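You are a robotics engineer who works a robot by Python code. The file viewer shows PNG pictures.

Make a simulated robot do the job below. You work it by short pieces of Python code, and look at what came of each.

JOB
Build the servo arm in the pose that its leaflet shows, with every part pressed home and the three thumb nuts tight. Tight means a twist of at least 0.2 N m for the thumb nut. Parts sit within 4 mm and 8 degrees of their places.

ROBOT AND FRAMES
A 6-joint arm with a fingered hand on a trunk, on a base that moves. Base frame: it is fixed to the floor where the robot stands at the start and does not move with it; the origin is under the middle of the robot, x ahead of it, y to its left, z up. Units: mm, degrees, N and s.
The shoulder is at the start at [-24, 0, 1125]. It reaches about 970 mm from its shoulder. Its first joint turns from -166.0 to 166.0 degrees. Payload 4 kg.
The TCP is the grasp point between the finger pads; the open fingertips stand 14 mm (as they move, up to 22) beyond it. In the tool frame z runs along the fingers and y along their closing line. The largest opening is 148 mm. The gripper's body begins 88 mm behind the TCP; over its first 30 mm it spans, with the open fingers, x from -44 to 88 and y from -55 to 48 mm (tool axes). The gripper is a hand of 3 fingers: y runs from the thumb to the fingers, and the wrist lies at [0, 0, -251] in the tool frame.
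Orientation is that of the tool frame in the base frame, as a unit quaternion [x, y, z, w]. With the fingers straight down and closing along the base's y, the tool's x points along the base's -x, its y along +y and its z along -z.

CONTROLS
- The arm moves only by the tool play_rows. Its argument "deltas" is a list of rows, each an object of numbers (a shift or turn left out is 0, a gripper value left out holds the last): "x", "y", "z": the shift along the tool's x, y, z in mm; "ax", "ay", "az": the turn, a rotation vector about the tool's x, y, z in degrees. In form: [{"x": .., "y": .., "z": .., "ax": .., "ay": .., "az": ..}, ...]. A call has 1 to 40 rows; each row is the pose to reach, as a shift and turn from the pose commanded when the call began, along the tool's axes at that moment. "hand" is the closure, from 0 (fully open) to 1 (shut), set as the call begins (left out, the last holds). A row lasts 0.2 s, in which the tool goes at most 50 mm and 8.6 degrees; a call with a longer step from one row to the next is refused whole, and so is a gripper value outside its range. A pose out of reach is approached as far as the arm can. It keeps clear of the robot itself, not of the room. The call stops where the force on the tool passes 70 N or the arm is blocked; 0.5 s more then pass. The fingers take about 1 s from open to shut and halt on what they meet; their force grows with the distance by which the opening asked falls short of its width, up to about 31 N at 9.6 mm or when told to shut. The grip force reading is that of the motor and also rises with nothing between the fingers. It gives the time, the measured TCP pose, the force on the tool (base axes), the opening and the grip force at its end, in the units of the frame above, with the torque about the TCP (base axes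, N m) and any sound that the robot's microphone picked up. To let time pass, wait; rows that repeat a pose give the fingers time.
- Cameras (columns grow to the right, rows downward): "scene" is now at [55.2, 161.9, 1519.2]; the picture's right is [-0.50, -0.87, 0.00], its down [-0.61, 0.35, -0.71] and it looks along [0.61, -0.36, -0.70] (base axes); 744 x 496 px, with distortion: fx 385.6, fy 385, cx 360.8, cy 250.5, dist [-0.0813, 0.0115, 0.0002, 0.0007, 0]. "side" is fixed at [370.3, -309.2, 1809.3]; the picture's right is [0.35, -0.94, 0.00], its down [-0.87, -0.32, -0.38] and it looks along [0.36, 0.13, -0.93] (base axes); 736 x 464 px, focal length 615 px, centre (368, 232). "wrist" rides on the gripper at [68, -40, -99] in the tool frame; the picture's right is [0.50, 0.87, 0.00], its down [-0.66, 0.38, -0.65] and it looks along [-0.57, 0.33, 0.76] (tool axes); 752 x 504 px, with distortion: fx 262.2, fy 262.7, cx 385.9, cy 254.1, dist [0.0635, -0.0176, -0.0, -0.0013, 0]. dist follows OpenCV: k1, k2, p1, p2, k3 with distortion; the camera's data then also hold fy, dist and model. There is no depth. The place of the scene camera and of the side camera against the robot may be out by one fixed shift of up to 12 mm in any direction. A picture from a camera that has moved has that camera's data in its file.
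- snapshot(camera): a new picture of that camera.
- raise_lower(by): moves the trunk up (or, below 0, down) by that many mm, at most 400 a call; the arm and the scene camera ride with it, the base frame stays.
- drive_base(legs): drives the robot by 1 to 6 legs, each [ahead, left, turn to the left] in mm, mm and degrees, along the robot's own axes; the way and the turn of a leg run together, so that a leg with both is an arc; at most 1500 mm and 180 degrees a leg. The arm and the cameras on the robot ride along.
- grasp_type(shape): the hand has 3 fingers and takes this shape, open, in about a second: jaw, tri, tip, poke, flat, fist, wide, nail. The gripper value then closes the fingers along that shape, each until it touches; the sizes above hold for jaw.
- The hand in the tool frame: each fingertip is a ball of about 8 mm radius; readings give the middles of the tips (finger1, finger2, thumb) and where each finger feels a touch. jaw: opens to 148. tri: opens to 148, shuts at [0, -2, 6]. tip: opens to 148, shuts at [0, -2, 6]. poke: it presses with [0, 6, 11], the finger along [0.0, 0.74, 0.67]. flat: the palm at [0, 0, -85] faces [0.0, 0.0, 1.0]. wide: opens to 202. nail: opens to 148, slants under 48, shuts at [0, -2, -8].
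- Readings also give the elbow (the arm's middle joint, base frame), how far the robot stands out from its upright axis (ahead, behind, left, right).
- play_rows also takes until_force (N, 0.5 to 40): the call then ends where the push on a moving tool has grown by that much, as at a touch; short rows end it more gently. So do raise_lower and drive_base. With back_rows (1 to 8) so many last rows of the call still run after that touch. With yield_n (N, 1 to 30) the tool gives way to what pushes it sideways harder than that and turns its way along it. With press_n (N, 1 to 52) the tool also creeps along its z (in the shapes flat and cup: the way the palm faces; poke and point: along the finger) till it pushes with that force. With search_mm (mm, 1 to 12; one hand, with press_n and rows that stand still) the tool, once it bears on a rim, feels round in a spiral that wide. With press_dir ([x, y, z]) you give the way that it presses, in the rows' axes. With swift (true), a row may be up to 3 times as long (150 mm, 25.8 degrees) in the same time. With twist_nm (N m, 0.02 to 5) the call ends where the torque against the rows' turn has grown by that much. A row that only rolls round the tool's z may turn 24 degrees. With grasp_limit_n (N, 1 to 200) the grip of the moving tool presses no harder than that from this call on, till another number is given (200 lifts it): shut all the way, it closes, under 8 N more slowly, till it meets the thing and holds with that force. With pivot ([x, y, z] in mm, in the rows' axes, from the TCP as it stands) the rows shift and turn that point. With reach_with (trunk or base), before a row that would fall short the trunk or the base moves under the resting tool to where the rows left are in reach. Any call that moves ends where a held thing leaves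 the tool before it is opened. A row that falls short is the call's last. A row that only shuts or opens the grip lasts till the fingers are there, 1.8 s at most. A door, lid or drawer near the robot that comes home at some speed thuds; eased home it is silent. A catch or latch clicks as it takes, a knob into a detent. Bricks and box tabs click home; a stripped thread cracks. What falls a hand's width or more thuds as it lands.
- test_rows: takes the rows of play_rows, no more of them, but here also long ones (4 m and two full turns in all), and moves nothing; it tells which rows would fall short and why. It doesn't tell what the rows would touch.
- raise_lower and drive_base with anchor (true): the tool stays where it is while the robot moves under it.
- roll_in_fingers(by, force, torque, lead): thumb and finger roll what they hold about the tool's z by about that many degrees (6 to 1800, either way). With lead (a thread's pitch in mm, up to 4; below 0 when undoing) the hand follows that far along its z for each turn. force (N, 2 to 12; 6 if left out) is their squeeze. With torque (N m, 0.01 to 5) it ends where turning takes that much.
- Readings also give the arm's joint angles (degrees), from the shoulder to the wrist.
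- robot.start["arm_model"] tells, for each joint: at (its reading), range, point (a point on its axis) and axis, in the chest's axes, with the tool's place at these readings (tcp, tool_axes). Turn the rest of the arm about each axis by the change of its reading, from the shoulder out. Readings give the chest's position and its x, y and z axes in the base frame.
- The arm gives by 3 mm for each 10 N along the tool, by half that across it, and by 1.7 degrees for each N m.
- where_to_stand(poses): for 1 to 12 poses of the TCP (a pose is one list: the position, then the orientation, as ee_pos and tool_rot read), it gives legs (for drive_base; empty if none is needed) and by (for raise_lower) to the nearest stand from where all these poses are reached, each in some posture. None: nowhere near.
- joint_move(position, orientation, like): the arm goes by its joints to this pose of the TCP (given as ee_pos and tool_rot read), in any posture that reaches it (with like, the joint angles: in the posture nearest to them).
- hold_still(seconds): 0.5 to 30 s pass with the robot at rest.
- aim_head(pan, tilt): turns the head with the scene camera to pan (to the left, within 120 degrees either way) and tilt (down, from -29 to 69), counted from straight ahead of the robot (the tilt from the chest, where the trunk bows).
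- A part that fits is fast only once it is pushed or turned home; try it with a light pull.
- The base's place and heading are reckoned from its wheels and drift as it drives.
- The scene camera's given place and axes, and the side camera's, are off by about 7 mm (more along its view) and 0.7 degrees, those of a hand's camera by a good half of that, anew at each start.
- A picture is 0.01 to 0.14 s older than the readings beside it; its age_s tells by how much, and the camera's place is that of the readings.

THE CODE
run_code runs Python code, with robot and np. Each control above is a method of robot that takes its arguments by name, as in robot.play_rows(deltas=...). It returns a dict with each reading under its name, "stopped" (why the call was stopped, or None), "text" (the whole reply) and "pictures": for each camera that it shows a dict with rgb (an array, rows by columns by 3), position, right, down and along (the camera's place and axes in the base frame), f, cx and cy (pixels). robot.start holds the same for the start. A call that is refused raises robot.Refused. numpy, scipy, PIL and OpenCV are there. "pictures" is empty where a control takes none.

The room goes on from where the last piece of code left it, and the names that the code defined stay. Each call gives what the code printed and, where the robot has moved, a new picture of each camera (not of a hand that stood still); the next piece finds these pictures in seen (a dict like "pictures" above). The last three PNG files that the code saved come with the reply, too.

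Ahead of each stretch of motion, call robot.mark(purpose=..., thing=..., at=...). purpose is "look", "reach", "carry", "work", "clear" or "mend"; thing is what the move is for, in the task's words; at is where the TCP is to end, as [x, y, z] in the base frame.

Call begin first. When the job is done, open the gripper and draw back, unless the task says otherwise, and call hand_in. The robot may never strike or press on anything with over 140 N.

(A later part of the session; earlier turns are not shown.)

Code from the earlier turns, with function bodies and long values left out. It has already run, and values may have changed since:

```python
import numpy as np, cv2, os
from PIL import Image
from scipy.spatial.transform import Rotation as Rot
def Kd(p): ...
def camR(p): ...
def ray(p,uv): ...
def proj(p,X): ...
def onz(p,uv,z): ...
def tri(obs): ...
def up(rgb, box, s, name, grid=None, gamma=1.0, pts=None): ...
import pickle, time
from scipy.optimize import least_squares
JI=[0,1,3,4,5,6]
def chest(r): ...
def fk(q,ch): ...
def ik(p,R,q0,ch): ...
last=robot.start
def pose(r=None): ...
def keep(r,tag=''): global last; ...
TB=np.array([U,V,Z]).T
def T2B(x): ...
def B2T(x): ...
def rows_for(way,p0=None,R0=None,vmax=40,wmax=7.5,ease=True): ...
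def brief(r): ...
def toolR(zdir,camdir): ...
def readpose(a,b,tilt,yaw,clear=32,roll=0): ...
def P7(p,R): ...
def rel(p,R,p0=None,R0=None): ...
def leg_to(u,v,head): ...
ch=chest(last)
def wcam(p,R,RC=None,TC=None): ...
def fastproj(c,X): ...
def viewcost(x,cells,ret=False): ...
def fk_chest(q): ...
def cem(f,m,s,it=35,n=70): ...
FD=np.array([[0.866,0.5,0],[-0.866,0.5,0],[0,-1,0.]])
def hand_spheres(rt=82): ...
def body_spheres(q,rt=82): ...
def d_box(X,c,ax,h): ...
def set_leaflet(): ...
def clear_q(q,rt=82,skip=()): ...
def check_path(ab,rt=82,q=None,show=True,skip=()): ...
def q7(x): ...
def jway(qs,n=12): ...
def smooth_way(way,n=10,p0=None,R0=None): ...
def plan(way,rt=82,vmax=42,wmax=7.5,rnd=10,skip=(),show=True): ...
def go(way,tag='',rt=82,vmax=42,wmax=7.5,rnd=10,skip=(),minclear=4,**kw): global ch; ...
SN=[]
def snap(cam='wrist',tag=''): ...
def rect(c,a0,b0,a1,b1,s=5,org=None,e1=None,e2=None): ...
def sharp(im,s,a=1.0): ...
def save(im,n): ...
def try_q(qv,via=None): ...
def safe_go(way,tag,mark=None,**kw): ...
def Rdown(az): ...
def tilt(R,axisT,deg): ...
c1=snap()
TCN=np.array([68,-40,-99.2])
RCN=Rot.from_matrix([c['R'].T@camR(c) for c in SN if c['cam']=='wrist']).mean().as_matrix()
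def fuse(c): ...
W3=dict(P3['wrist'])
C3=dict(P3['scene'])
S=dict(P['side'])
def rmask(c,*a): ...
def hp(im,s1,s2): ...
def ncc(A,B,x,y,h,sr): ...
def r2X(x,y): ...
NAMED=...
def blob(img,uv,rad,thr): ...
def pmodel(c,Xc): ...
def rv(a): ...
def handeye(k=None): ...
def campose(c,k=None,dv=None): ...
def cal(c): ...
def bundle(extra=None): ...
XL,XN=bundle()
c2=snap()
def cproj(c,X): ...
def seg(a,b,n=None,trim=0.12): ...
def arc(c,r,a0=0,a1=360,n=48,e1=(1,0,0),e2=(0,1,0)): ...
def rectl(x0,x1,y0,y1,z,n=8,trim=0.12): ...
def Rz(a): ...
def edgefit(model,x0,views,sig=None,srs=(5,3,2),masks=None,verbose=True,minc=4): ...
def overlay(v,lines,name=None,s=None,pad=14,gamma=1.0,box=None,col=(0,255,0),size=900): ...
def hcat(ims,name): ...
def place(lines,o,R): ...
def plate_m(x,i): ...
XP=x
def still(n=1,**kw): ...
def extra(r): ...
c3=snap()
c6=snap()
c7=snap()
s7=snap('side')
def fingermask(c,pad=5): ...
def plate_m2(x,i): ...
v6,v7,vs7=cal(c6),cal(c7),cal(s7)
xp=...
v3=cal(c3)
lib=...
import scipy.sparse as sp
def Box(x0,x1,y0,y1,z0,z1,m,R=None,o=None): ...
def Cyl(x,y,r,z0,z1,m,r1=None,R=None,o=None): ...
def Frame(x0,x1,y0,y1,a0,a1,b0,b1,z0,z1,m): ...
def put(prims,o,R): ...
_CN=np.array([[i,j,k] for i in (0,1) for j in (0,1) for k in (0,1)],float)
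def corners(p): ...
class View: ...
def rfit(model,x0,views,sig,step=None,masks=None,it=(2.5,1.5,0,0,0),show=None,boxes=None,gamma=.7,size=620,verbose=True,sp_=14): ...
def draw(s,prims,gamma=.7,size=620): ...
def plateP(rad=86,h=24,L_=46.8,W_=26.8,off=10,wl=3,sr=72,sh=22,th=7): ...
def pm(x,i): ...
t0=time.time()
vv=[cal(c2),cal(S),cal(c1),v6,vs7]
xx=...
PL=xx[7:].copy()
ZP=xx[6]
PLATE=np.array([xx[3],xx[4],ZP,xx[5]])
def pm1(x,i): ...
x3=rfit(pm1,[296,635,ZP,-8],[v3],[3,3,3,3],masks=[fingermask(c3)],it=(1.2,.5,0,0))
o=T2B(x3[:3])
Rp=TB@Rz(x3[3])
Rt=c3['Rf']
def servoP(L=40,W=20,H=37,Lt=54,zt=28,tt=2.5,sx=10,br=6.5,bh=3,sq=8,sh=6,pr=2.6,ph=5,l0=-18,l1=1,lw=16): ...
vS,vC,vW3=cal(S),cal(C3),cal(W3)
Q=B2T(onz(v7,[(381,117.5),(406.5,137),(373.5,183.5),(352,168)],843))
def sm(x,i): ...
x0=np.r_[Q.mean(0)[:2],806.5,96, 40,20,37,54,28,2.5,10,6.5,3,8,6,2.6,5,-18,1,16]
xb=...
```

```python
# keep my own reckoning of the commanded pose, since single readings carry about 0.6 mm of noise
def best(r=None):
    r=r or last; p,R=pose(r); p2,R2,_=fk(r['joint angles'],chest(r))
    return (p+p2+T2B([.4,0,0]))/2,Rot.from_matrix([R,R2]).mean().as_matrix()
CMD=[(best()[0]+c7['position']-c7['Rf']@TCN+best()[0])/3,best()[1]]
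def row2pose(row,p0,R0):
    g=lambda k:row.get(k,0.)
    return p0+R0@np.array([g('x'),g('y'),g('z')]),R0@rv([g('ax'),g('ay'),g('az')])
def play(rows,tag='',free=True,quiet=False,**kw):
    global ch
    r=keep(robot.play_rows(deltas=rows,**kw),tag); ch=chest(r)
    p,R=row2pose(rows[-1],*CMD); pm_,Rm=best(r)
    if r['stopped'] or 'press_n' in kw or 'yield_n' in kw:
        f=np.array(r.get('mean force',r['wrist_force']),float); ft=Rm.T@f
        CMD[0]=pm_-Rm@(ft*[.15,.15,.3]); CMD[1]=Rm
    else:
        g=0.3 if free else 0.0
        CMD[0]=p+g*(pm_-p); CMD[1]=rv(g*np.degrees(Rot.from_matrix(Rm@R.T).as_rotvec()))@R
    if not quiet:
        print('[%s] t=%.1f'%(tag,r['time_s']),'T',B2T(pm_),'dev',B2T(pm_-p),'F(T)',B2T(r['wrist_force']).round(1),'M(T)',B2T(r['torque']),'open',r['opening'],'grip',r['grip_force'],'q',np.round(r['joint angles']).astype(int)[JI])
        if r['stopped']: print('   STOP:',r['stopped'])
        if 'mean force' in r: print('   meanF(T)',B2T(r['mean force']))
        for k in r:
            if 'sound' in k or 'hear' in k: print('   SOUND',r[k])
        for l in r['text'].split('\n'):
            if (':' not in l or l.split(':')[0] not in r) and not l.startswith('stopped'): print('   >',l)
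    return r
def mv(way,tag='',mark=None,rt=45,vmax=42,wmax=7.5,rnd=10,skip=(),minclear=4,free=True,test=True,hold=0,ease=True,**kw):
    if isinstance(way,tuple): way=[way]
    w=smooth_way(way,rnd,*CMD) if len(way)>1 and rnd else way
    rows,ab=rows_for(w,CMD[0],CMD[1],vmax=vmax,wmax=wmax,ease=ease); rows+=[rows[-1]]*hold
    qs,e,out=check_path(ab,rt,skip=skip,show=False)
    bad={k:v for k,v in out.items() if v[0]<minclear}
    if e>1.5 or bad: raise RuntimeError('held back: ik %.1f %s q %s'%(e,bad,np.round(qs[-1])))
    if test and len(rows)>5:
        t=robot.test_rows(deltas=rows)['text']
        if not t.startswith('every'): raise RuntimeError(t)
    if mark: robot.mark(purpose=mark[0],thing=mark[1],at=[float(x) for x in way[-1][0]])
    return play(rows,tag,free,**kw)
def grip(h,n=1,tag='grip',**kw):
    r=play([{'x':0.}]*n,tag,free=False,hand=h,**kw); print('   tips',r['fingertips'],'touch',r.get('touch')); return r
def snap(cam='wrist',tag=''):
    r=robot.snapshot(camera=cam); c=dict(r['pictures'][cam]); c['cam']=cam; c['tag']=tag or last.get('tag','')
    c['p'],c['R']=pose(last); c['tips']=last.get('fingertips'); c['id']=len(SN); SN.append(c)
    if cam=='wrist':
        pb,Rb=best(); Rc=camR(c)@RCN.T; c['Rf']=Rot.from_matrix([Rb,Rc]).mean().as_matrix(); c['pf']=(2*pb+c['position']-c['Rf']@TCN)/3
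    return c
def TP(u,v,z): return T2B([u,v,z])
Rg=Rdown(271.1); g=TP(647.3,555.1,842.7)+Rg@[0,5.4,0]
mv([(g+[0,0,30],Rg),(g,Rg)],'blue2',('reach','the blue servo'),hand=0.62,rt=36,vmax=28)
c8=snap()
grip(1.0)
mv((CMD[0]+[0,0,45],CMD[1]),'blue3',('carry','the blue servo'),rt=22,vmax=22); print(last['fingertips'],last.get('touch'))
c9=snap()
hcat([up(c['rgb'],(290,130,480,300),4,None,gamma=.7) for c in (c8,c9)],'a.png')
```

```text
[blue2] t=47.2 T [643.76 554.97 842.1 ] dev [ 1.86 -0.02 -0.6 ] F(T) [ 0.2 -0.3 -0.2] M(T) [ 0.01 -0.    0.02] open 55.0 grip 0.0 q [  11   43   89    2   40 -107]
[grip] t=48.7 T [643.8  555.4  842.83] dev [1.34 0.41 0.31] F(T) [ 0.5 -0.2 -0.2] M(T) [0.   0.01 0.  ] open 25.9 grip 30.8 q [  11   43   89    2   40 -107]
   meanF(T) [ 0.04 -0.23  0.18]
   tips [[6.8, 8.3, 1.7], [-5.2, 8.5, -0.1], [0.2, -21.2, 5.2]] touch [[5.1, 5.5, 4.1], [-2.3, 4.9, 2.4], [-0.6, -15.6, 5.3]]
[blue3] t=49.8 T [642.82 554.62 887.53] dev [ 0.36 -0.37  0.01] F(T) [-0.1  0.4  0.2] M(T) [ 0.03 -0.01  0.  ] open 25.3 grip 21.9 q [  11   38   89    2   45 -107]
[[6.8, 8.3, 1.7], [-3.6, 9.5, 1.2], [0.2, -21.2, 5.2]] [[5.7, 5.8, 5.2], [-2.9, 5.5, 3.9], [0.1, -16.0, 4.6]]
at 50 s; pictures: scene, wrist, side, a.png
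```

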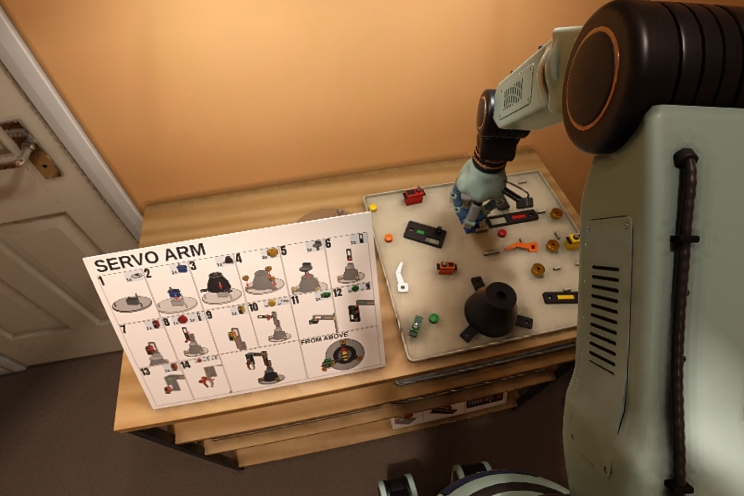

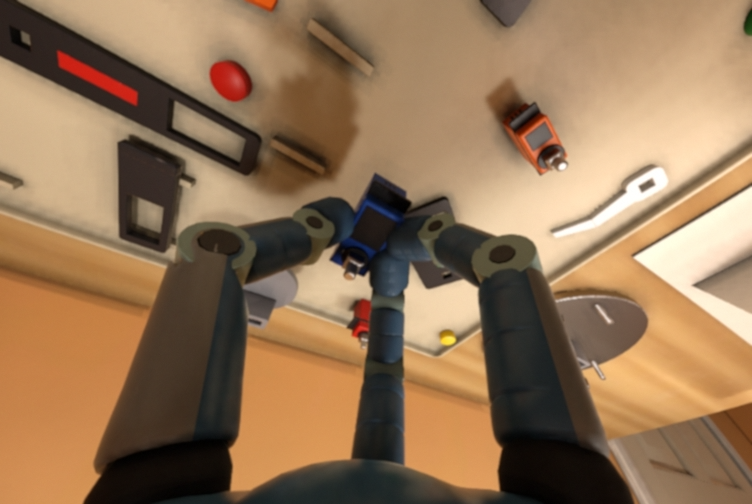

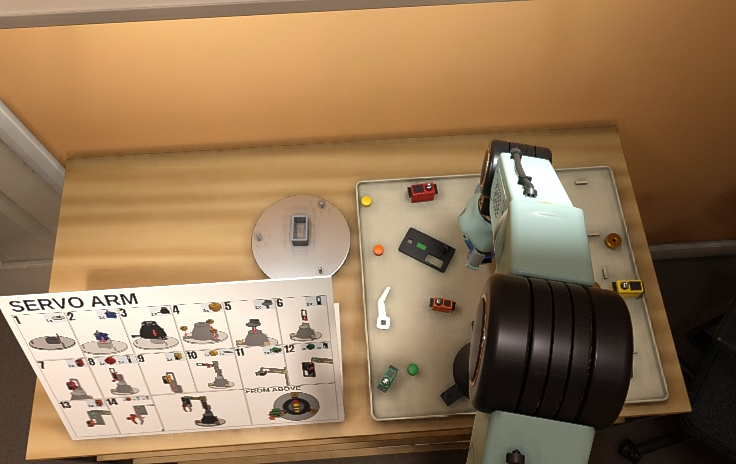

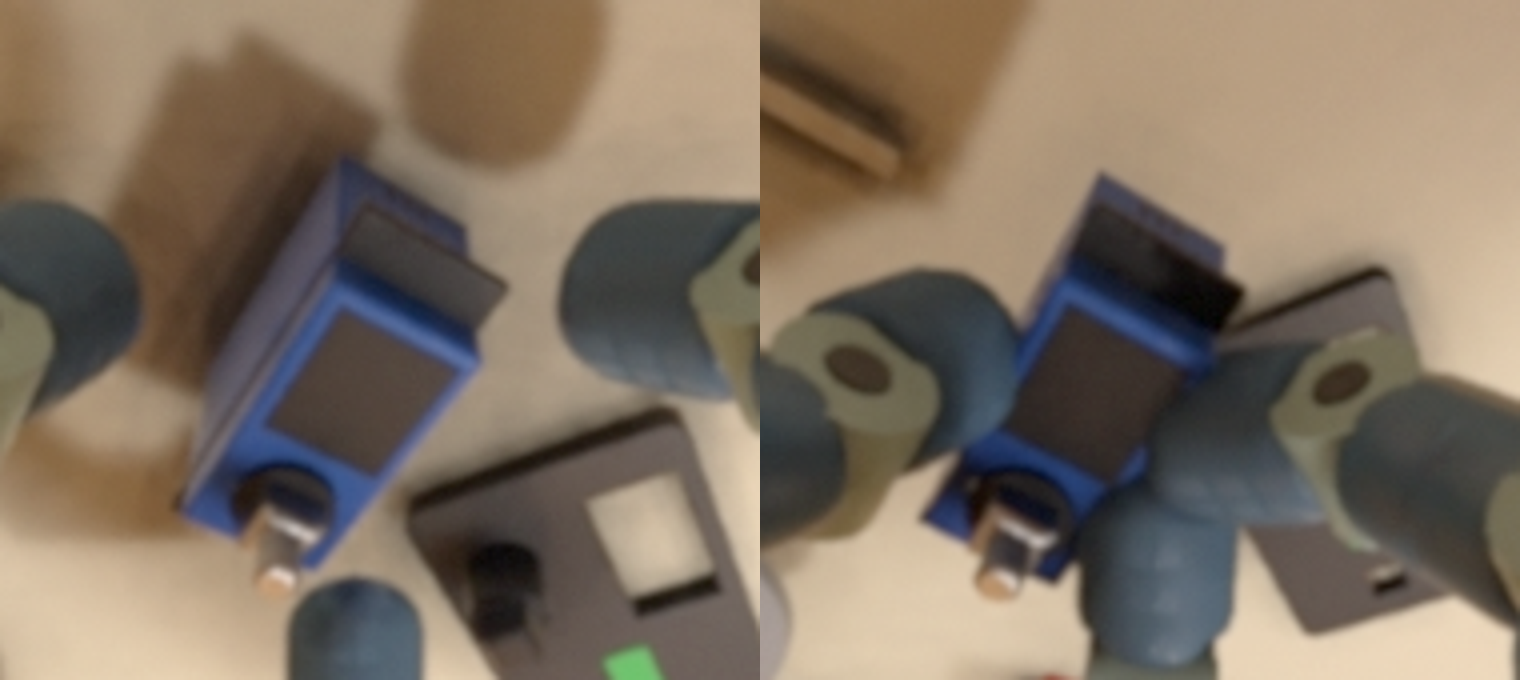

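```python
def toolview(c):
    t,R=handeye(); d=dict(c); d.update(position=t,right=R[:,0],down=R[:,1],along=R[:,2]); return d
def polymask(polys,base=None):
    m=np.full((504,752),255,np.uint8) if base is None else base.copy()
    for p in polys: cv2.fillPoly(m,[np.array(p,np.int32)],0)
    return m
def zm(pts,box,s,dx=0): return [((x-dx)/s+box[0]-.5,y/s+box[1]-.5) for x,y in pts]
v8=cal(c8)
xb=rfit(sm,xb,[v8,v7,vS,vC],[3,3,2,5, 2,1,3,2,3,1,1,1,1,1,2,.5,2,1,1,1],masks=[fingermask(c8,2),fingermask(c7),None,None],it=(.8,0,0,0))
SERVO=xb[4:].copy()
RF=np.diag([-1,1,-1.])   # servo axes in the tool frame: shaft end toward -x, top toward -z
def hm(x,i): return put(servoP(*SERVO),x[:3]-rv(x[3:6])@RF@[0,0,SERVO[2]],rv(x[3:6])@RF)
m9=polymask([zm([(760,300),(930,255),(1030,330),(1025,420),(940,500),(760,560)],(290,130),4,760),zm([(1520,330),(1260,330),(1190,370),(1135,450),(1075,520),(1075,680),(1520,680)],(290,130),4,760)],fingermask(c9,0))
xh=rfit(hm,[0,-4,0,8,0,0],[toolview(c9)],[4,4,4,10,10,10],step=[.25]*3+[.5]*3,masks=[m9],it=(2.5,1.5,.7,0,0,0))
hcat([draw(v8,sm(xb,0)),draw(toolview(c9),hm(xh,0))],'a.png')
```

```text
fit [647.51 555.37 807.17  90.85  39.38  19.16  34.84  51.05  25.84   1.61   9.87   6.59   3.21   8.36   5.38   2.67   6.27 -17.7    1.25  15.63] 
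   +- [0.03 0.04 0.23 0.07 0.09 0.07 0.24 0.12 0.32 0.3  0.09 0.08 0.26 0.12 0.25 0.07 0.19 0.09 0.09 0.07] res [7.7, 5.4, 14.2, 12.5] last step 0.42
fit [-2.52 -5.26  0.52  3.11 -1.4  -0.17] 
   +- [0.16 0.1  0.21 0.35 0.2  0.2 ] res [13.3] last step 0.57
at 50 s; pictures: a.png
```

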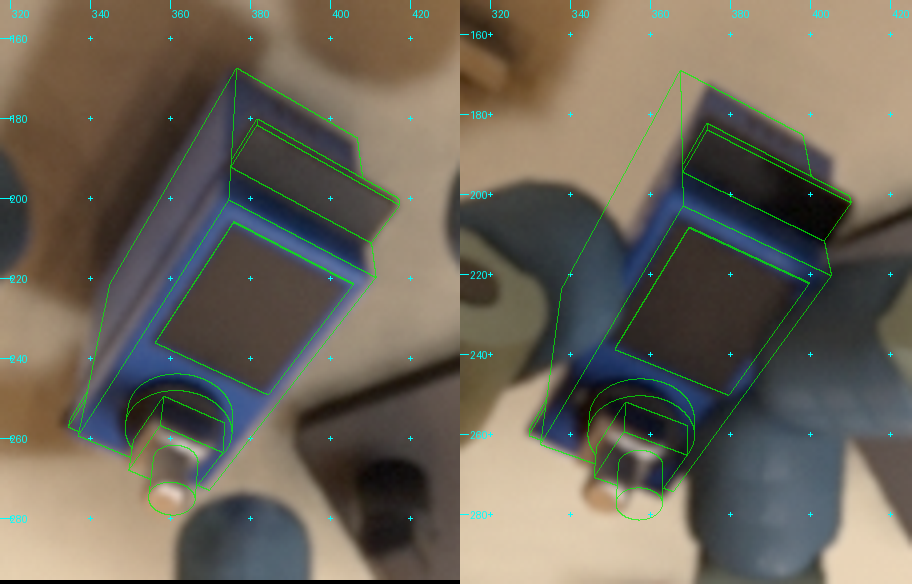

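```python
def servoP(L=40,W=20,H=36,Lt=52,zt=27,tt=2.5,sx=10,br=6.5,bh=3,sq=8,sh=5.5,pr=2.6,ph=6,l0=-17.7,l1=1.2,lw=15.6,ins=.5):
    return [Box(-L/2,L/2,-W/2,W/2,0,zt+tt-.05,'body'),Box(-L/2+ins,L/2-ins,-W/2+ins,W/2-ins,0,H,'top'),Box(-Lt/2,Lt/2,-W/2+ins,W/2-ins,zt,zt+tt,'tab'),Box(l0,l1,-lw/2,lw/2,H,H+.2,'lab'),Cyl(sx,0,br,H,H+bh,'boss'),Box(sx-sq/2,sx+sq/2,-sq/2,sq/2,H+bh,H+bh+sh,'sq'),Cyl(sx,0,pr,H+bh+sh,H+bh+sh+ph,'pin')]
def pfit(fn,x0,sig,obs):
    """fn(x)-> (o,R); obs: (view, model point, pixel)"""
    x0=np.array(x0,float);sig=np.array(sig,float)
    def f(x):
        o,R=fn(x); return np.concatenate([(cproj(v,o+R@np.array(X,float))[0]-uv)/.6 for v,X,uv in obs]+[(x-x0)/sig])
    s=least_squares(f,x0); print('pfit',s.x,'res',(s.fun[:2*len(obs)]*.6).round(1)); return s.x
x0=np.r_[647.5,555.3,806.5,90.9, 40,20,36,52,27,2.5,10,6.5,3,8,5.5,2.6,6,-17.7,1.2,15.6,.5]
xb=rfit(sm,x0,[v8,v7,vS,vC],[3,3,1,5, .3,.3,2,2,2,.5,.3,1,1,1,2,.5,2,1,1,1,.5],masks=[fingermask(c8,2),fingermask(c7),None,None],it=(.8,0,0,0))
SERVO=xb[4:].copy()
xh=rfit(hm,[-2,-5,0,-10,0,0],[toolview(c9)],[4,4,4,10,10,10],step=[.25]*3+[.5]*3,masks=[m9],it=(2,1.2,.6,0,0,0,0))
hcat([draw(v8,sm(xb,0)),draw(toolview(c9),hm(xh,0))],'a.png')
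```

```text
fit [647.58 555.34 807.49  90.88  39.75  19.38  34.57  50.8   25.11   2.56   9.93   6.26   4.01   8.59   4.72   2.66   6.13 -17.58   1.38  15.65   0.26] 
   +- [0.03 0.04 0.23 0.06 0.11 0.08 0.23 0.1  0.3  0.23 0.08 0.07 0.3  0.12 0.28 0.07 0.17 0.09 0.09 0.07 0.05] res [6.9, 5.5, 14.5, 12.4] last step 0.31
fit [-1.49 -7.02 -0.99 -7.06 -2.69 -0.32] 
   +- [0.06 0.04 0.08 0.11 0.08 0.11] res [8.5] last step 0.14
at 50 s; pictures: a.png
```

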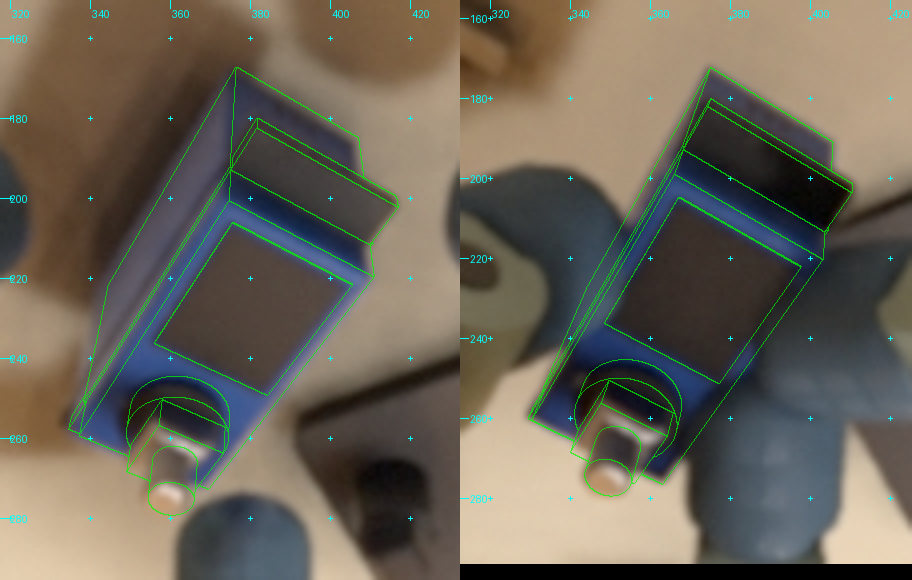

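```python
def inhand(x): R=rv(x[3:6])@RF; return x[:3]-R@[0,0,SERVO[2]],R
def tool_for(o,R,oh,Rh):
    Rt=R@Rh.T; return o-Rt@oh,Rt
def PF(X,Y,Zz): return T2B(PLATE[:3])+TB@Rz(PLATE[3])@np.array([X,Y,Zz],float)
def PR(): return TB@Rz(PLATE[3])
oh,Rh=inhand(xh)
pt,Rt=tool_for(PF(10.1,0,27.5+14),PR()@Rz(180),oh,Rh); print(B2T(pt),B2T(Rt[:,2]))
way=[(TP(590,575,915),Rdown(235)),(TP(470,615,922),Rdown(165)),(pt+[0,0,22],rv([0,0,10])@Rt),(pt,Rt)]
mv(way,'blue4',('carry','the blue servo'),rt=22,wmax=8,vmax=30); print(last['fingertips'])
c10=snap()
up(c10['rgb'],(0,0,752,400),2,'a.png',grid=20)
```

```text
[359.01 634.88 885.  ] [-0.12  0.06 -0.99]
Traceback (most recent call last):
  File "code42", line 10, in <module>
    mv(way,'blue4',('carry','the blue servo'),rt=22,wmax=8,vmax=30); print(last['fingertips'])
    ~~^^^^^^^^^^^^^^^^^^^^^^^^^^^^^^^^^^^^^^^^^^^^^^^^^^^^^^^^^^^^^
  File "code39", line 38, in mv
    if not t.startswith('every'): raise RuntimeError(t)
                                  ^^^^^^^^^^^^^^^^^^^^^
RuntimeError: would fall short: row 24, 25 (row 24: joint 6 at its end (1 is at the shoulder); short by 3.0 mm and 81.0 degrees; another posture of the arm reaches the last pose; with reach_with the robot looks for a place from which the rows are in reach)
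fingertips at the last pose, as now bent (base frame): [[736.0, -64.0, 883.0], [726.0, -68.0, 883.0], [719.0, -38.0, 883.0]]
at 50 s; pictures: scene, wrist, side
```

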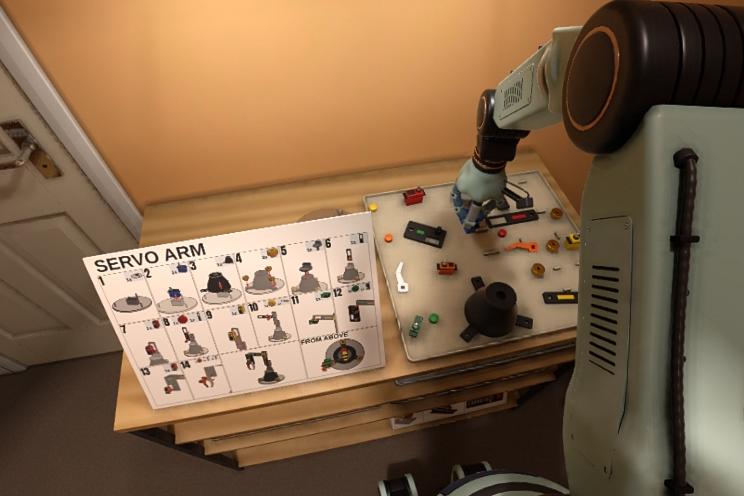

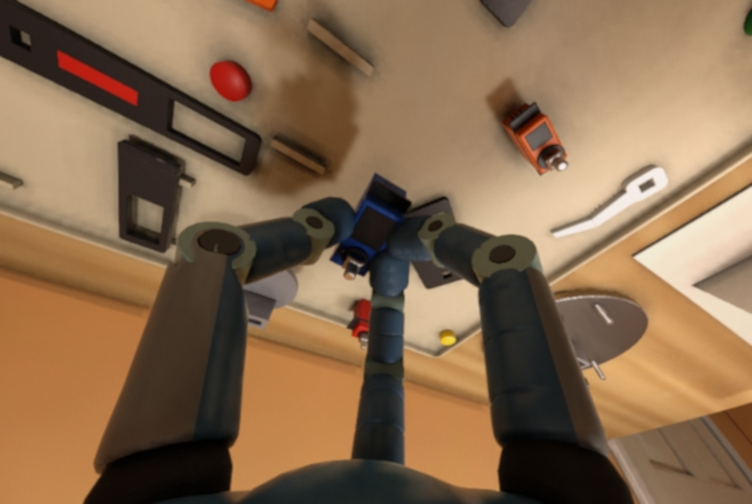

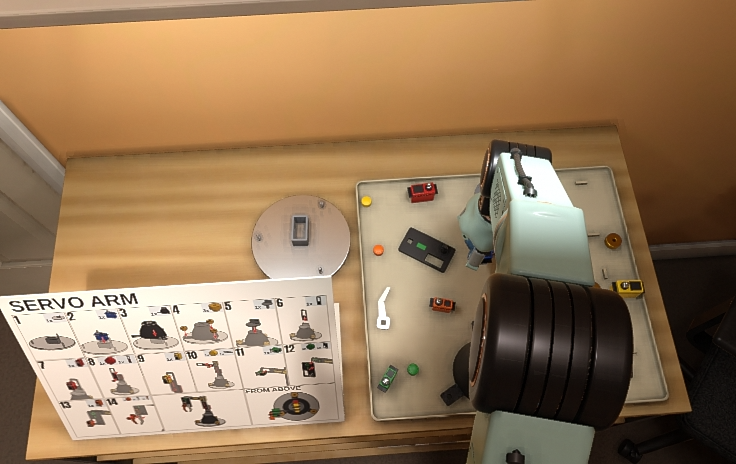

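```python
_rows_for=rows_for
def rows_for(*a,**k):
    rows,ab=_rows_for(*a,**k); prev=np.zeros(3)
    for r_ in rows:
        v=np.array([r_['ax'],r_['ay'],r_['az']]); n=np.linalg.norm(v)
        if n>90:
            w=v*(n-360)/n
            if np.linalg.norm(w-prev)<np.linalg.norm(v-prev): v=w
        r_['ax'],r_['ay'],r_['az']=[float(round(x,3)) for x in v]; prev=v
    return rows,ab
mv(way,'blue4',('carry','the blue servo'),rt=22,wmax=8,vmax=30); print(last['fingertips'])
c10=snap()
up(c10['rgb'],(0,0,752,400),2,'a.png',grid=20)
```

```text
[blue4] t=55.2 T [359.55 634.38 884.71] dev [ 0.54 -0.5  -0.29] F(T) [ 0.2  0.4 -1.2] M(T) [-0.    0.02  0.01] open 24.8 grip 21.7 q [-14  47  73   6  48 101]
[[6.8, 8.3, 1.7], [-3.6, 9.5, 1.2], [0.2, -21.2, 5.2]]
at 55 s; pictures: scene, wrist, side, a.png
```

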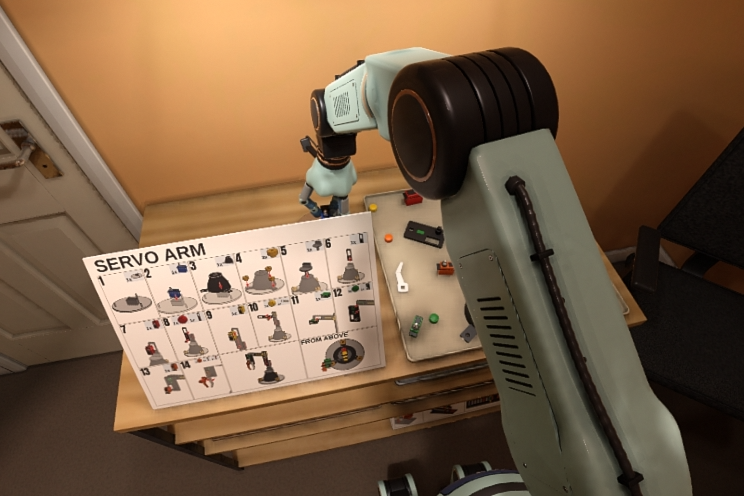

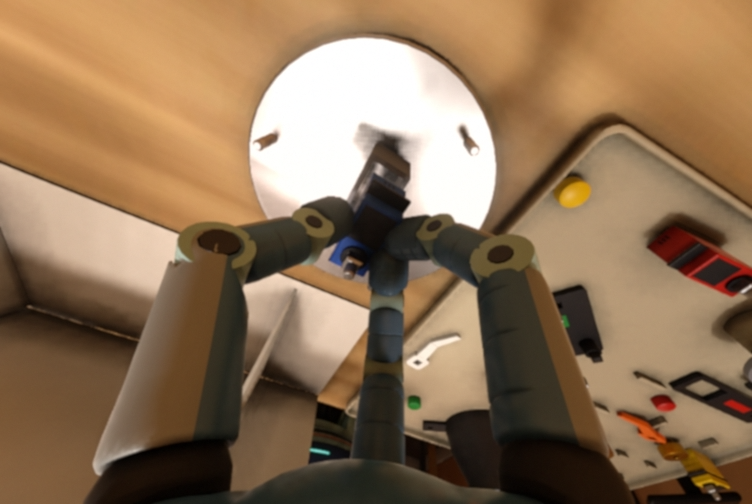

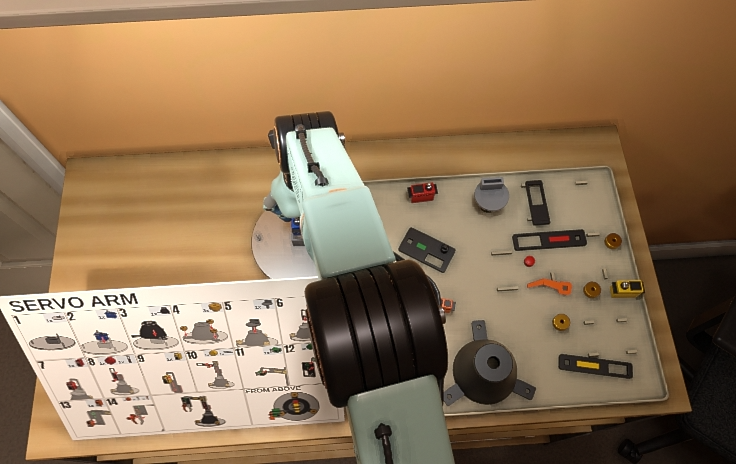

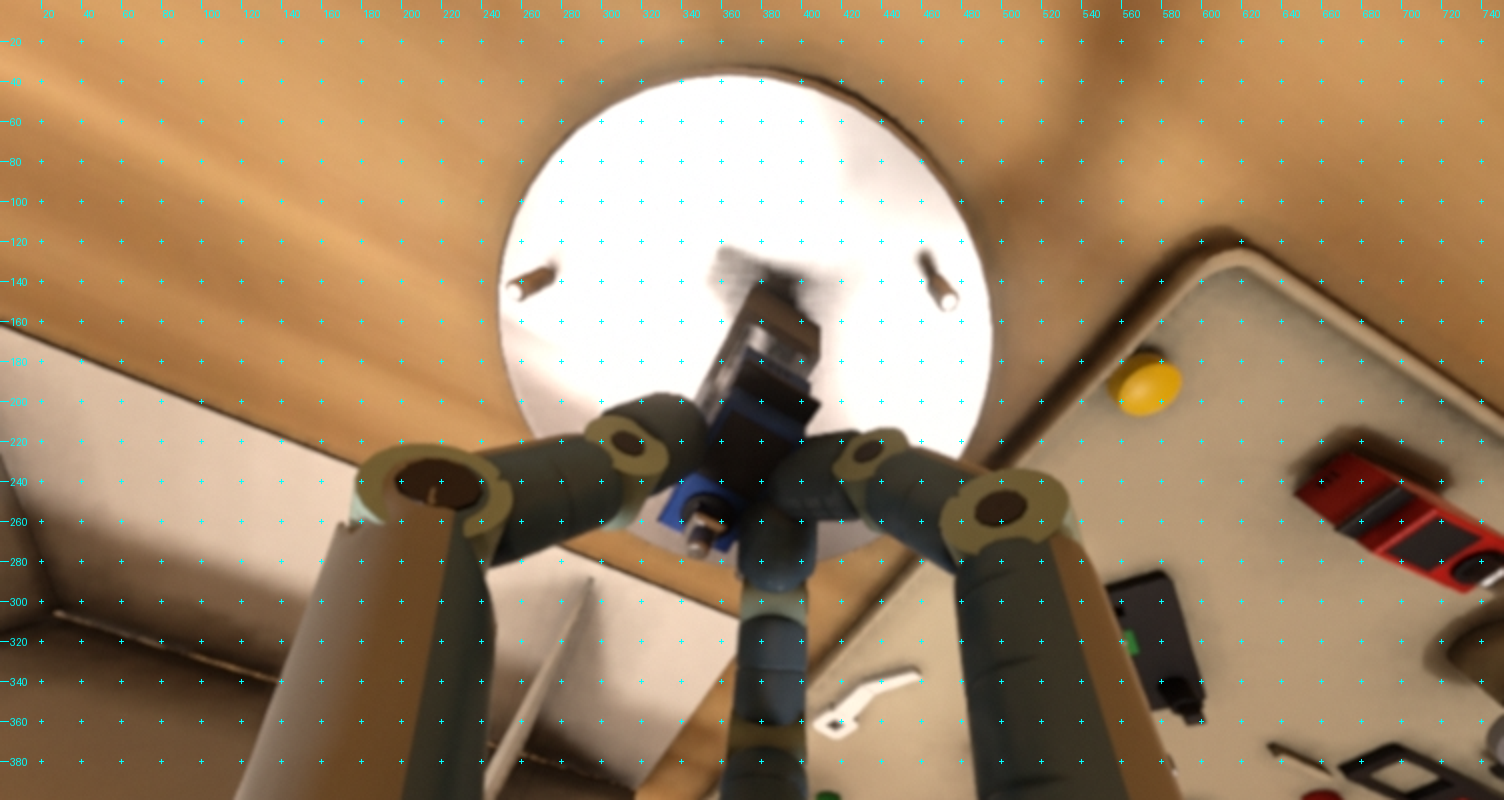

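```python
def cblob(c,X,rad,kind):
    v=cal(c); uv=cproj(v,X)[0]; d=np.linalg.norm(X-v['position']); r=int(rad*v['f']*d/((X-v['position'])@v['along'])**2*1.5+5)
    x0,y0=int(uv[0])-r,int(uv[1])-r
    if x0<0 or y0<0 or x0+2*r>=v['rgb'].shape[1] or y0+2*r>=v['rgb'].shape[0]: 
        x0=max(x0,0);y0=max(y0,0)
    a=cv2.resize(v['rgb'][y0:y0+2*r,x0:x0+2*r],None,fx=4,fy=4,interpolation=cv2.INTER_CUBIC).astype(float)+8
    R_,G_,B_=a[...,0],a[...,1],a[...,2]
    sc={'y':1-B_/G_,'r':1-G_/R_,'o':1-B_/R_,'g':1-R_/G_}[kind]
    lo=np.median(np.r_[sc[0],sc[-1],sc[:,0],sc[:,-1]]); hi=np.percentile(sc,96); m=(sc>(lo+hi)/2+.05*(hi-lo)).astype(np.uint8)
    cs,_=cv2.findContours(m,0,1); cs=[k for k in cs if cv2.contourArea(k)>30]; ctr=(uv-[x0,y0])*4
    k=min(cs,key=lambda k:np.linalg.norm(k.reshape(-1,2).mean(0)-ctr)); m[:]=0; cv2.fillPoly(m,[cv2.convexHull(k)],1)
    y,x=np.nonzero(m); px=np.c_[(x+.5)/4-.5+x0,(y+.5)/4-.5+y0]; rr=ray(v,px); w=(rr@v['along'])**3
    return cproj(v,v['position']+100*(rr*w[:,None]).sum(0)/w.sum())[0]
tiles=[]
def addobs(name,c,uv,s=0.6):
    NAMED.setdefault(name,[]); NAMED[name]=[o for o in NAMED[name] if o[0] is not c]+[(c,tuple(uv),s)]
    tiles.append(up(c['rgb'],(uv[0]-24,uv[1]-24,uv[0]+24,uv[1]+24),3,None,pts=[uv]))
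for name,kind,cs in (('ycap','y',[c1,c2,c3,c7,c9,c10]),('rcap','r',[c7,c8,c9,c10]),('ocap','o',[c7]),('gcap','g',[c10])):
    for c in cs:
        uv=cblob(c,XN[name],9,kind); print(name,c['tag'],uv,uv-cproj(cal(c),XN[name])[0]); addobs(name,c,uv,0.7)
for c in (c7,c8,c9,c10):
    uv=cproj(cal(c),XN['wfin'])[0]; g=c['rgb'][int(uv[1])-5:int(uv[1])+6,int(uv[0])-6:int(uv[0])+7].astype(float).mean(2)
    w=np.clip(np.percentile(g,35)-g,0,None); y,x=np.mgrid[:11,:13]; q=np.array([(w*x).sum()/w.sum()+int(uv[0])-6,(w*y).sum()/w.sum()+int(uv[1])-5]); print('wfin',c['tag'],q,q-uv)
    tiles.append(up(c['rgb'],(q[0]-24,q[1]-24,q[0]+24,q[1]+24),3,None,pts=[q]))
a=Image.new('RGB',(144*8,288))
for i,t in enumerate(tiles): a.paste(t,(144*(i%8),144*(i//8)))
a.save('a.png')
v10=cal(c10)
m10=polymask([[(325,200),(375,170),(412,195),(420,290),(325,290)]],fingermask(c10,3))
x10=rfit(pm1,PLATE,[v10],[3,3,3,3],masks=[m10],it=(1.5,.7,0,0),show='b.png',size=800)
```

```text
ycap plate1 [172.62 107.25] [0.6  0.24]
ycap plate2 [103.89 153.26] [-0.87 -1.02]
ycap still [ 32.2  198.22] [-1.7  -2.13]
ycap blue1 [435.28 308.97] [ 0.27 -0.04]
ycap blue3 [447.51 337.74] [ 0.35 -0.23]
ycap blue4 [571.41 191.54] [-0.62 -2.9 ]
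rcap blue1 [253.43  38.44] [ 0.23 -0.92]
rcap blue2 [183.83  98.07] [-2.73 -1.15]
rcap blue3 [230.84  80.98] [0.46 0.33]
rcap blue4 [662.83 402.73] [-0.27  0.29]
ocap blue1 [484.4  258.93] [ 0.16 -0.  ]
gcap blue4 [413.66 402.46] [-0.83  0.29]
wfin blue1 [614.47 163.18] [0.77 0.31]
wfin blue2 [707.72 219.87] [ 0.48 -1.15]
wfin blue3 [646.2  184.87] [-0.34  0.12]
wfin blue4 [416.9  362.21] [-0.75  0.13]
fit [349.48 623.43 809.99  85.23] 
   +- [0.02 0.02 0.06 0.05] res [16.0] last step 0.04
at 55 s; pictures: a.png, b.png
```

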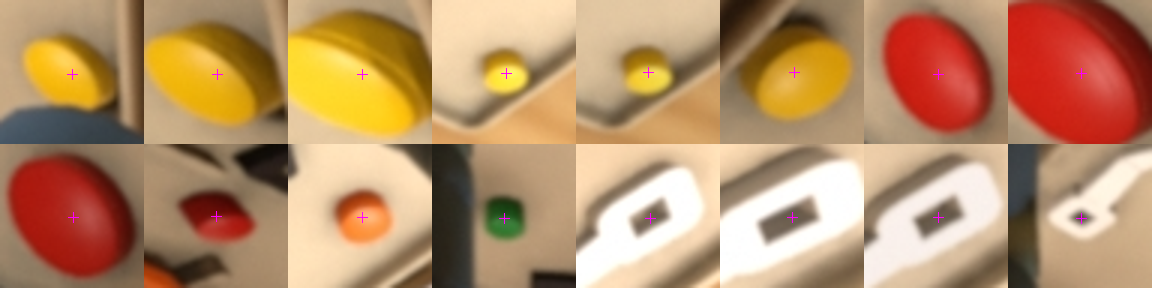

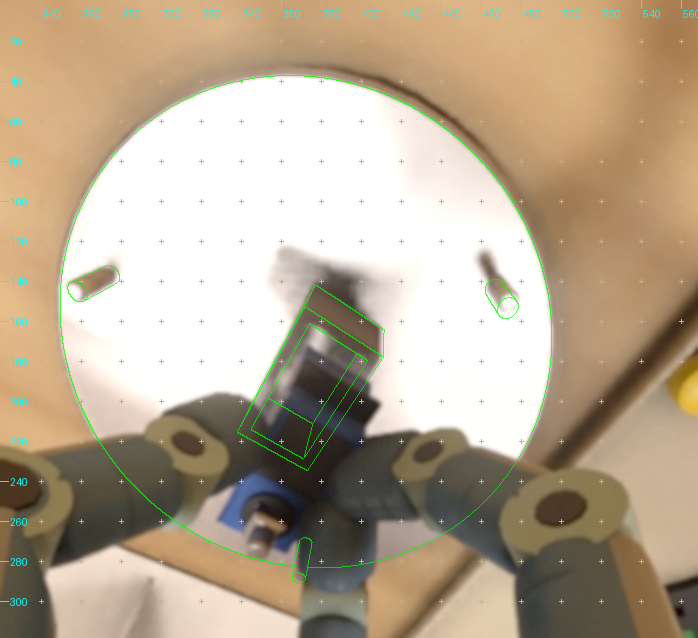

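```python
for c,uv in ((c7,(614.3,163.2)),(c8,(707,220.3)),(c9,(646,184.7)),(c10,(416.9,362))): addobs('wfin',c,uv,0.6)
for k in ('studB','studFL','studFR','pFR','pFL','pBL','pBR'): NAMED.pop(k,None)
def platepts(name,c,xv):
    v=cal(c)
    for j,a in enumerate((90,210,330)):
        X=T2B(xv[:3])+TB@Rz(xv[3])@[72*np.cos(np.radians(a)),72*np.sin(np.radians(a)),0]; addobs(name+str(j),c,cproj(v,X)[0],0.5)
for name,init,cs in (('pa',[296,635,ZP,-8],(c1,c2,c3,S)),('pb',PLATE,(c6,s7))):
    for c in cs:
        w=c['cam']=='wrist'
        platepts(name,c,rfit(pm1,init,[cal(c)],[3,3,3 if w else .5,3],masks=[fingermask(c) if w else None],it=(1,0,0)))
platepts('pb',c10,x10)
XL,XN=bundle()
for k,v in XN.items(): print(k,B2T(v))
print([ (c['tag'],c['dv'].round(1)) for c in SN if 'dv' in c])
```

```text
fit [296.   635.4  810.14  -7.97] 
   +- [0.03 0.03 0.09 0.06] res [7.3] last step 0.03
fit [296.06 634.86 811.    -8.  ] 
   +- [0.02 0.02 0.06 0.05] res [7.5] last step 0.05
fit [296.09 634.81 811.39  -8.22] 
   +- [0.02 0.02 0.06 0.07] res [10.1] last step 0.16
fit [295.46 635.08 810.2   -8.25] 
   +- [0.09 0.15 0.3  0.17] res [16.5] last step 0.05
fit [351.35 623.69 810.32  85.47] 
   +- [0.02 0.04 0.07 0.12] res [11.3] last step 0.05
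fit [350.37 623.94 810.    86.09] 
   +- [0.08 0.17 0.34 0.13] res [15.7] last step 0.11
wrist [ 3.84 -0.25  0.82  0.07  0.32 -0.2 ] +- [0.47 0.84 1.13 0.08 0.08 0.06]
side [-4.09 -2.98  6.62  0.52  0.15 -0.02] +- [2.   2.77 1.95 0.16 0.11 0.06]
scene [ 4.91 -2.37  3.53 -0.22  0.36  0.54] +- [1.48 1.8  1.69 0.15 0.1  0.07]
rms 0.25270545895592095
ycap [469.46 687.34 810.84]
ocap [482.95 592.98 809.34]
gcap [520.99 384.11 809.98]
rcap [740.25 552.32 810.51]
conetop [636.31 373.12 879.58]
nut1 [888.81 574.4  822.92]
nut2 [833.78 490.65 822.98]
nut3 [771.06 440.24 822.49]
ofin [790.43 498.11 815.01]
wfin [480.16 464.37 810.29]
ystripe [802.45 369.23 810.48]
rstripe [800.06 589.29 810.43]
gstripe [557.95 594.15 810.05]
footFL [573.62 337.42 808.76]
footR [698.08 336.5  809.73]
footB [636.99 445.39 808.26]
pa0 [305.49 706.02 810.4 ]
pa1 [229.08 608.48 810.62]
pa2 [351.89 591.43 808.97]
pb0 [278.76 628.94 808.93]
pb1 [381.22 558.69 809.59]
pb2 [391.12 682.27 810.11]
[('D', array([ 0.2, -0.4,  0.3, -0. ,  0. ,  0. ])), ('A', array([-0.4,  0.4, -0.1,  0. ,  0. ,  0. ])), ('B', array([ 0.4, -0.3, -0. , -0. ,  0. , -0. ])), ('C', array([-0.1, -0. , -0.2,  0. ,  0. , -0. ])), ('plate1', array([-0.1, -0.1,  0.1, -0. ,  0. , -0. ])), ('plate2', array([ 0. ,  0.1, -0.1,  0. ,  0. , -0. ])), ('still', array([-0. ,  0.2, -0.1, -0. , -0. ,  0.1])), ('plate4', array([-0.1,  0.5, -0. ,  0. , -0. , -0. ])), ('blue1', array([ 0.2, -0.1, -0.1, -0. , -0. ,  0. ])), ('blue2', array([-0.3,  0.3, -0.1,  0. ,  0. , -0. ])), ('blue3', array([-0.1, -0.4,  0.2, -0. ,  0. , -0. ])), ('blue4', array([ 0.1, -0.3,  0.1, -0. , -0. ,  0. ]))]
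at 55 s; pictures: none, as the robot has not moved
```

```python
vS,vC,vW3=cal(S),cal(C3),cal(W3); v10=cal(c10)
PLATE=rfit(pm1,[350.4,623.3,809.5,85.5],[v10,cal(c6)],[3,3,3,3],masks=[m10,fingermask(c6)],it=(.7,0,0))
xh=rfit(hm,xh,[toolview(c9),toolview(c10)],[4,4,4,10,10,10],step=[.25]*3+[.5]*3,masks=[m9,m9],it=(.6,0,0,0))
oh,Rh=inhand(xh)
def toolpose(c):
    dv=c.get('dv',np.zeros(6)); return c['pf']+dv[:3],rv(dv[3:])@c['Rf']
def inplate(o,R): return PR().T@(o-T2B(PLATE[:3])),PR().T@R
pn,Rn=toolpose(c10); ob,Rb=inplate(pn+Rn@oh,Rn@Rh); print('servo bottom in plate frame',ob,np.degrees(Rot.from_matrix(Rb@Rz(180)).as_rotvec()))
def corr(pt,Rt,pn,Rn):
    """commanded pose that brings the true tool from (pn,Rn) to (pt,Rt)"""
    return CMD[0]+(pt-pn),Rt@Rn.T@CMD[1]
pt,Rt=corr(*tool_for(PF(10.05,0,27.3+4),PR()@Rz(180),oh,Rh),pn,Rn)
mv((pt,Rt),'blue5',rt=22,free=False)
def push(d,n,tag,F=4,hold=0,**kw):
    d=CMD[1].T@np.array(d,float); rows=[dict(x=float(d[0]*k/n),y=float(d[1]*k/n),z=float(d[2]*k/n)) for k in range(1,n+1)]
    if F: kw['until_force']=F
    return play(rows+[rows[-1]]*hold,tag,free=False,**kw)
r=push([0,0,-14],7,'blue6',F=4); print(r['fingertips'])
c11=snap()
hcat([up(c['rgb'],(300,120,450,290),4,None,gamma=.5) for c in (c10,c11)],'a.png')
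```

```text
fit [350.3  622.83 808.52  85.31] 
   +- [0.02 0.02 0.05 0.04] res [15.2, 11.4] last step 0.13
fit [-2.04 -6.52  0.36 -7.04 -2.8  -0.64] 
   +- [0.05 0.03 0.07 0.09 0.07 0.07] res [8.7, 9.3] last step 0.05
servo bottom in plate frame [10.36 -2.27 42.58] [-0.07  0.14  0.74]
[blue5] t=55.8 T [356.34 633.62 874.33] dev [-0.59 -0.82  0.71] F(T) [ 1.   0.4 -1.1] M(T) [ 0.04  0.05 -0.02] open 24.8 grip 22.1 q [-14  48  73   6  47 102]
[blue6] t=57.2 T [357.56 634.39 870.12] dev [ 0.62 -0.04 10.5 ] F(T) [ 0.1  0.5 -0.6] M(T) [-0.    0.01  0.  ] open 24.7 grip 30.4 q [-14  48  73   6  47 102]
   STOP: stopped in row 4: the force on the tool changed by as much as was asked; the commanded pose now lies on the row's line, as far along as the tool got
[[6.8, 8.3, 1.7], [-3.5, 9.0, -0.4], [0.2, -21.2, 5.2]]
at 57 s; pictures: scene, wrist, side, a.png
```

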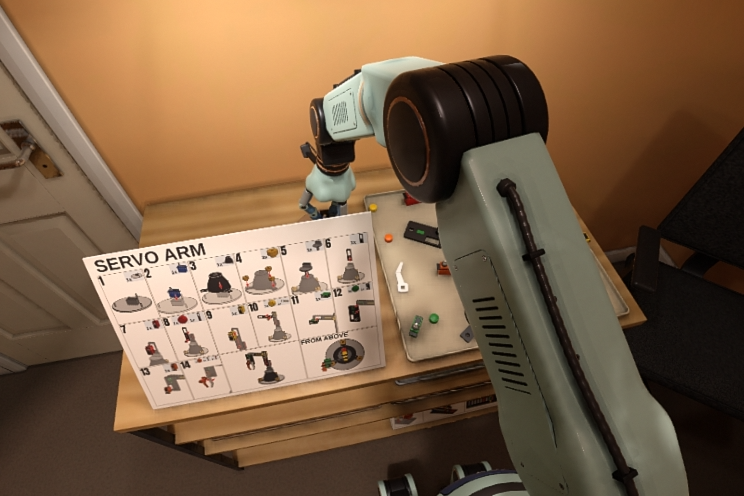

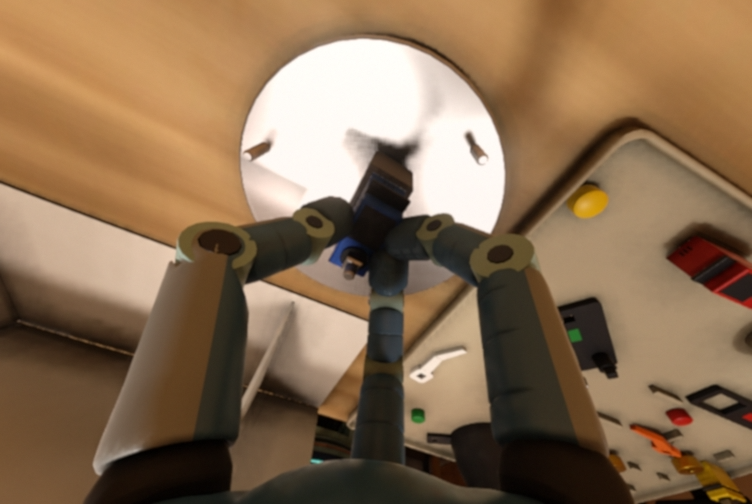

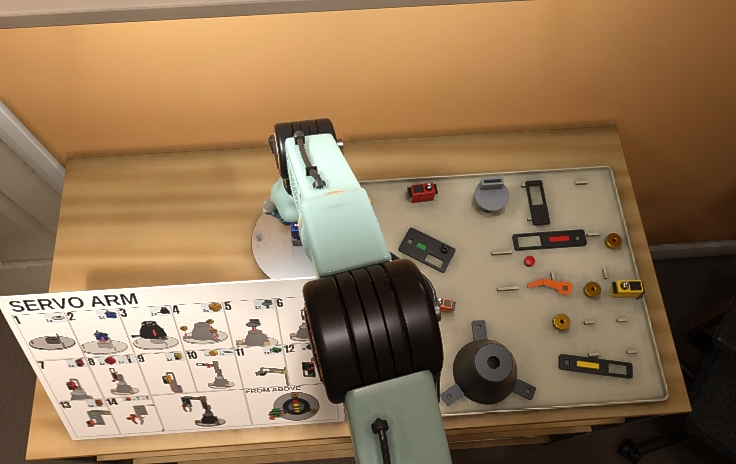

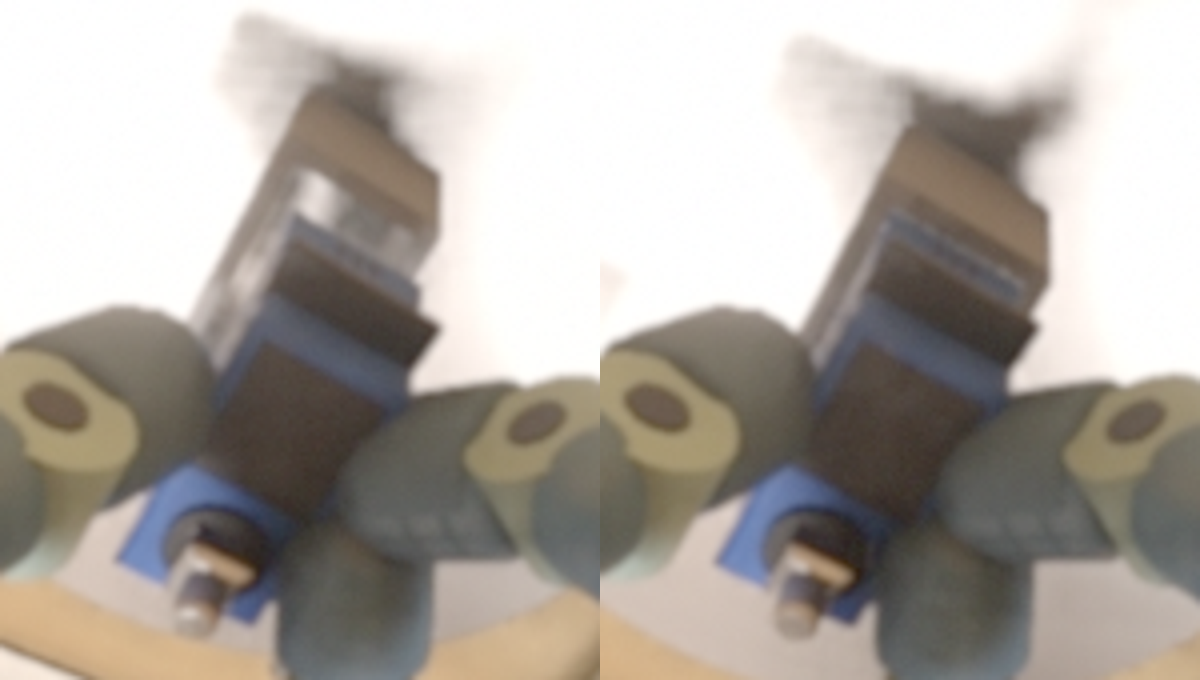

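```python
v11=cal(c11); tv=toolview(c11)
def both(x,i):
    o,R=inhand(x[:6]); pn,Rn=toolpose(c11)
    return put(servoP(*SERVO),pn+Rn@o,Rn@R)+put(plateP(*PL),T2B(x[6:9]),TB@Rz(x[9]))
x=rfit(both,np.r_[xh,PLATE],[v11],[1,1,1,2,2,2,2,2,2,2],step=[.25]*3+[.5]*3+[.25]*4,masks=[m9],it=(.7,0,0,0))
pn,Rn=toolpose(c11); o,R=inhand(x[:6]); Rp=TB@Rz(x[9]); print(Rp.T@(pn+Rn@o-T2B(x[6:9])),np.degrees(Rot.from_matrix(Rp.T@Rn@R@Rz(180)).as_rotvec()))
hcat([draw(View(v11,both(x,0),box=(335,140,425,230)),both(x,0),gamma=.5,size=720),up(c11['rgb'],(335,140,425,230),8,None,gamma=.5)],'a.png')
```

```text
fit [ -1.77  -6.69  -0.13  -6.85  -3.6   -0.86 350.36 622.58 808.67  85.57] 
   +- [0.06 0.04 0.09 0.11 0.11 0.09 0.02 0.01 0.04 0.04] res [13.1] last step 0.07
[10.35  0.22 27.81] [0.12 0.92 0.22]
at 57 s; pictures: a.png
```

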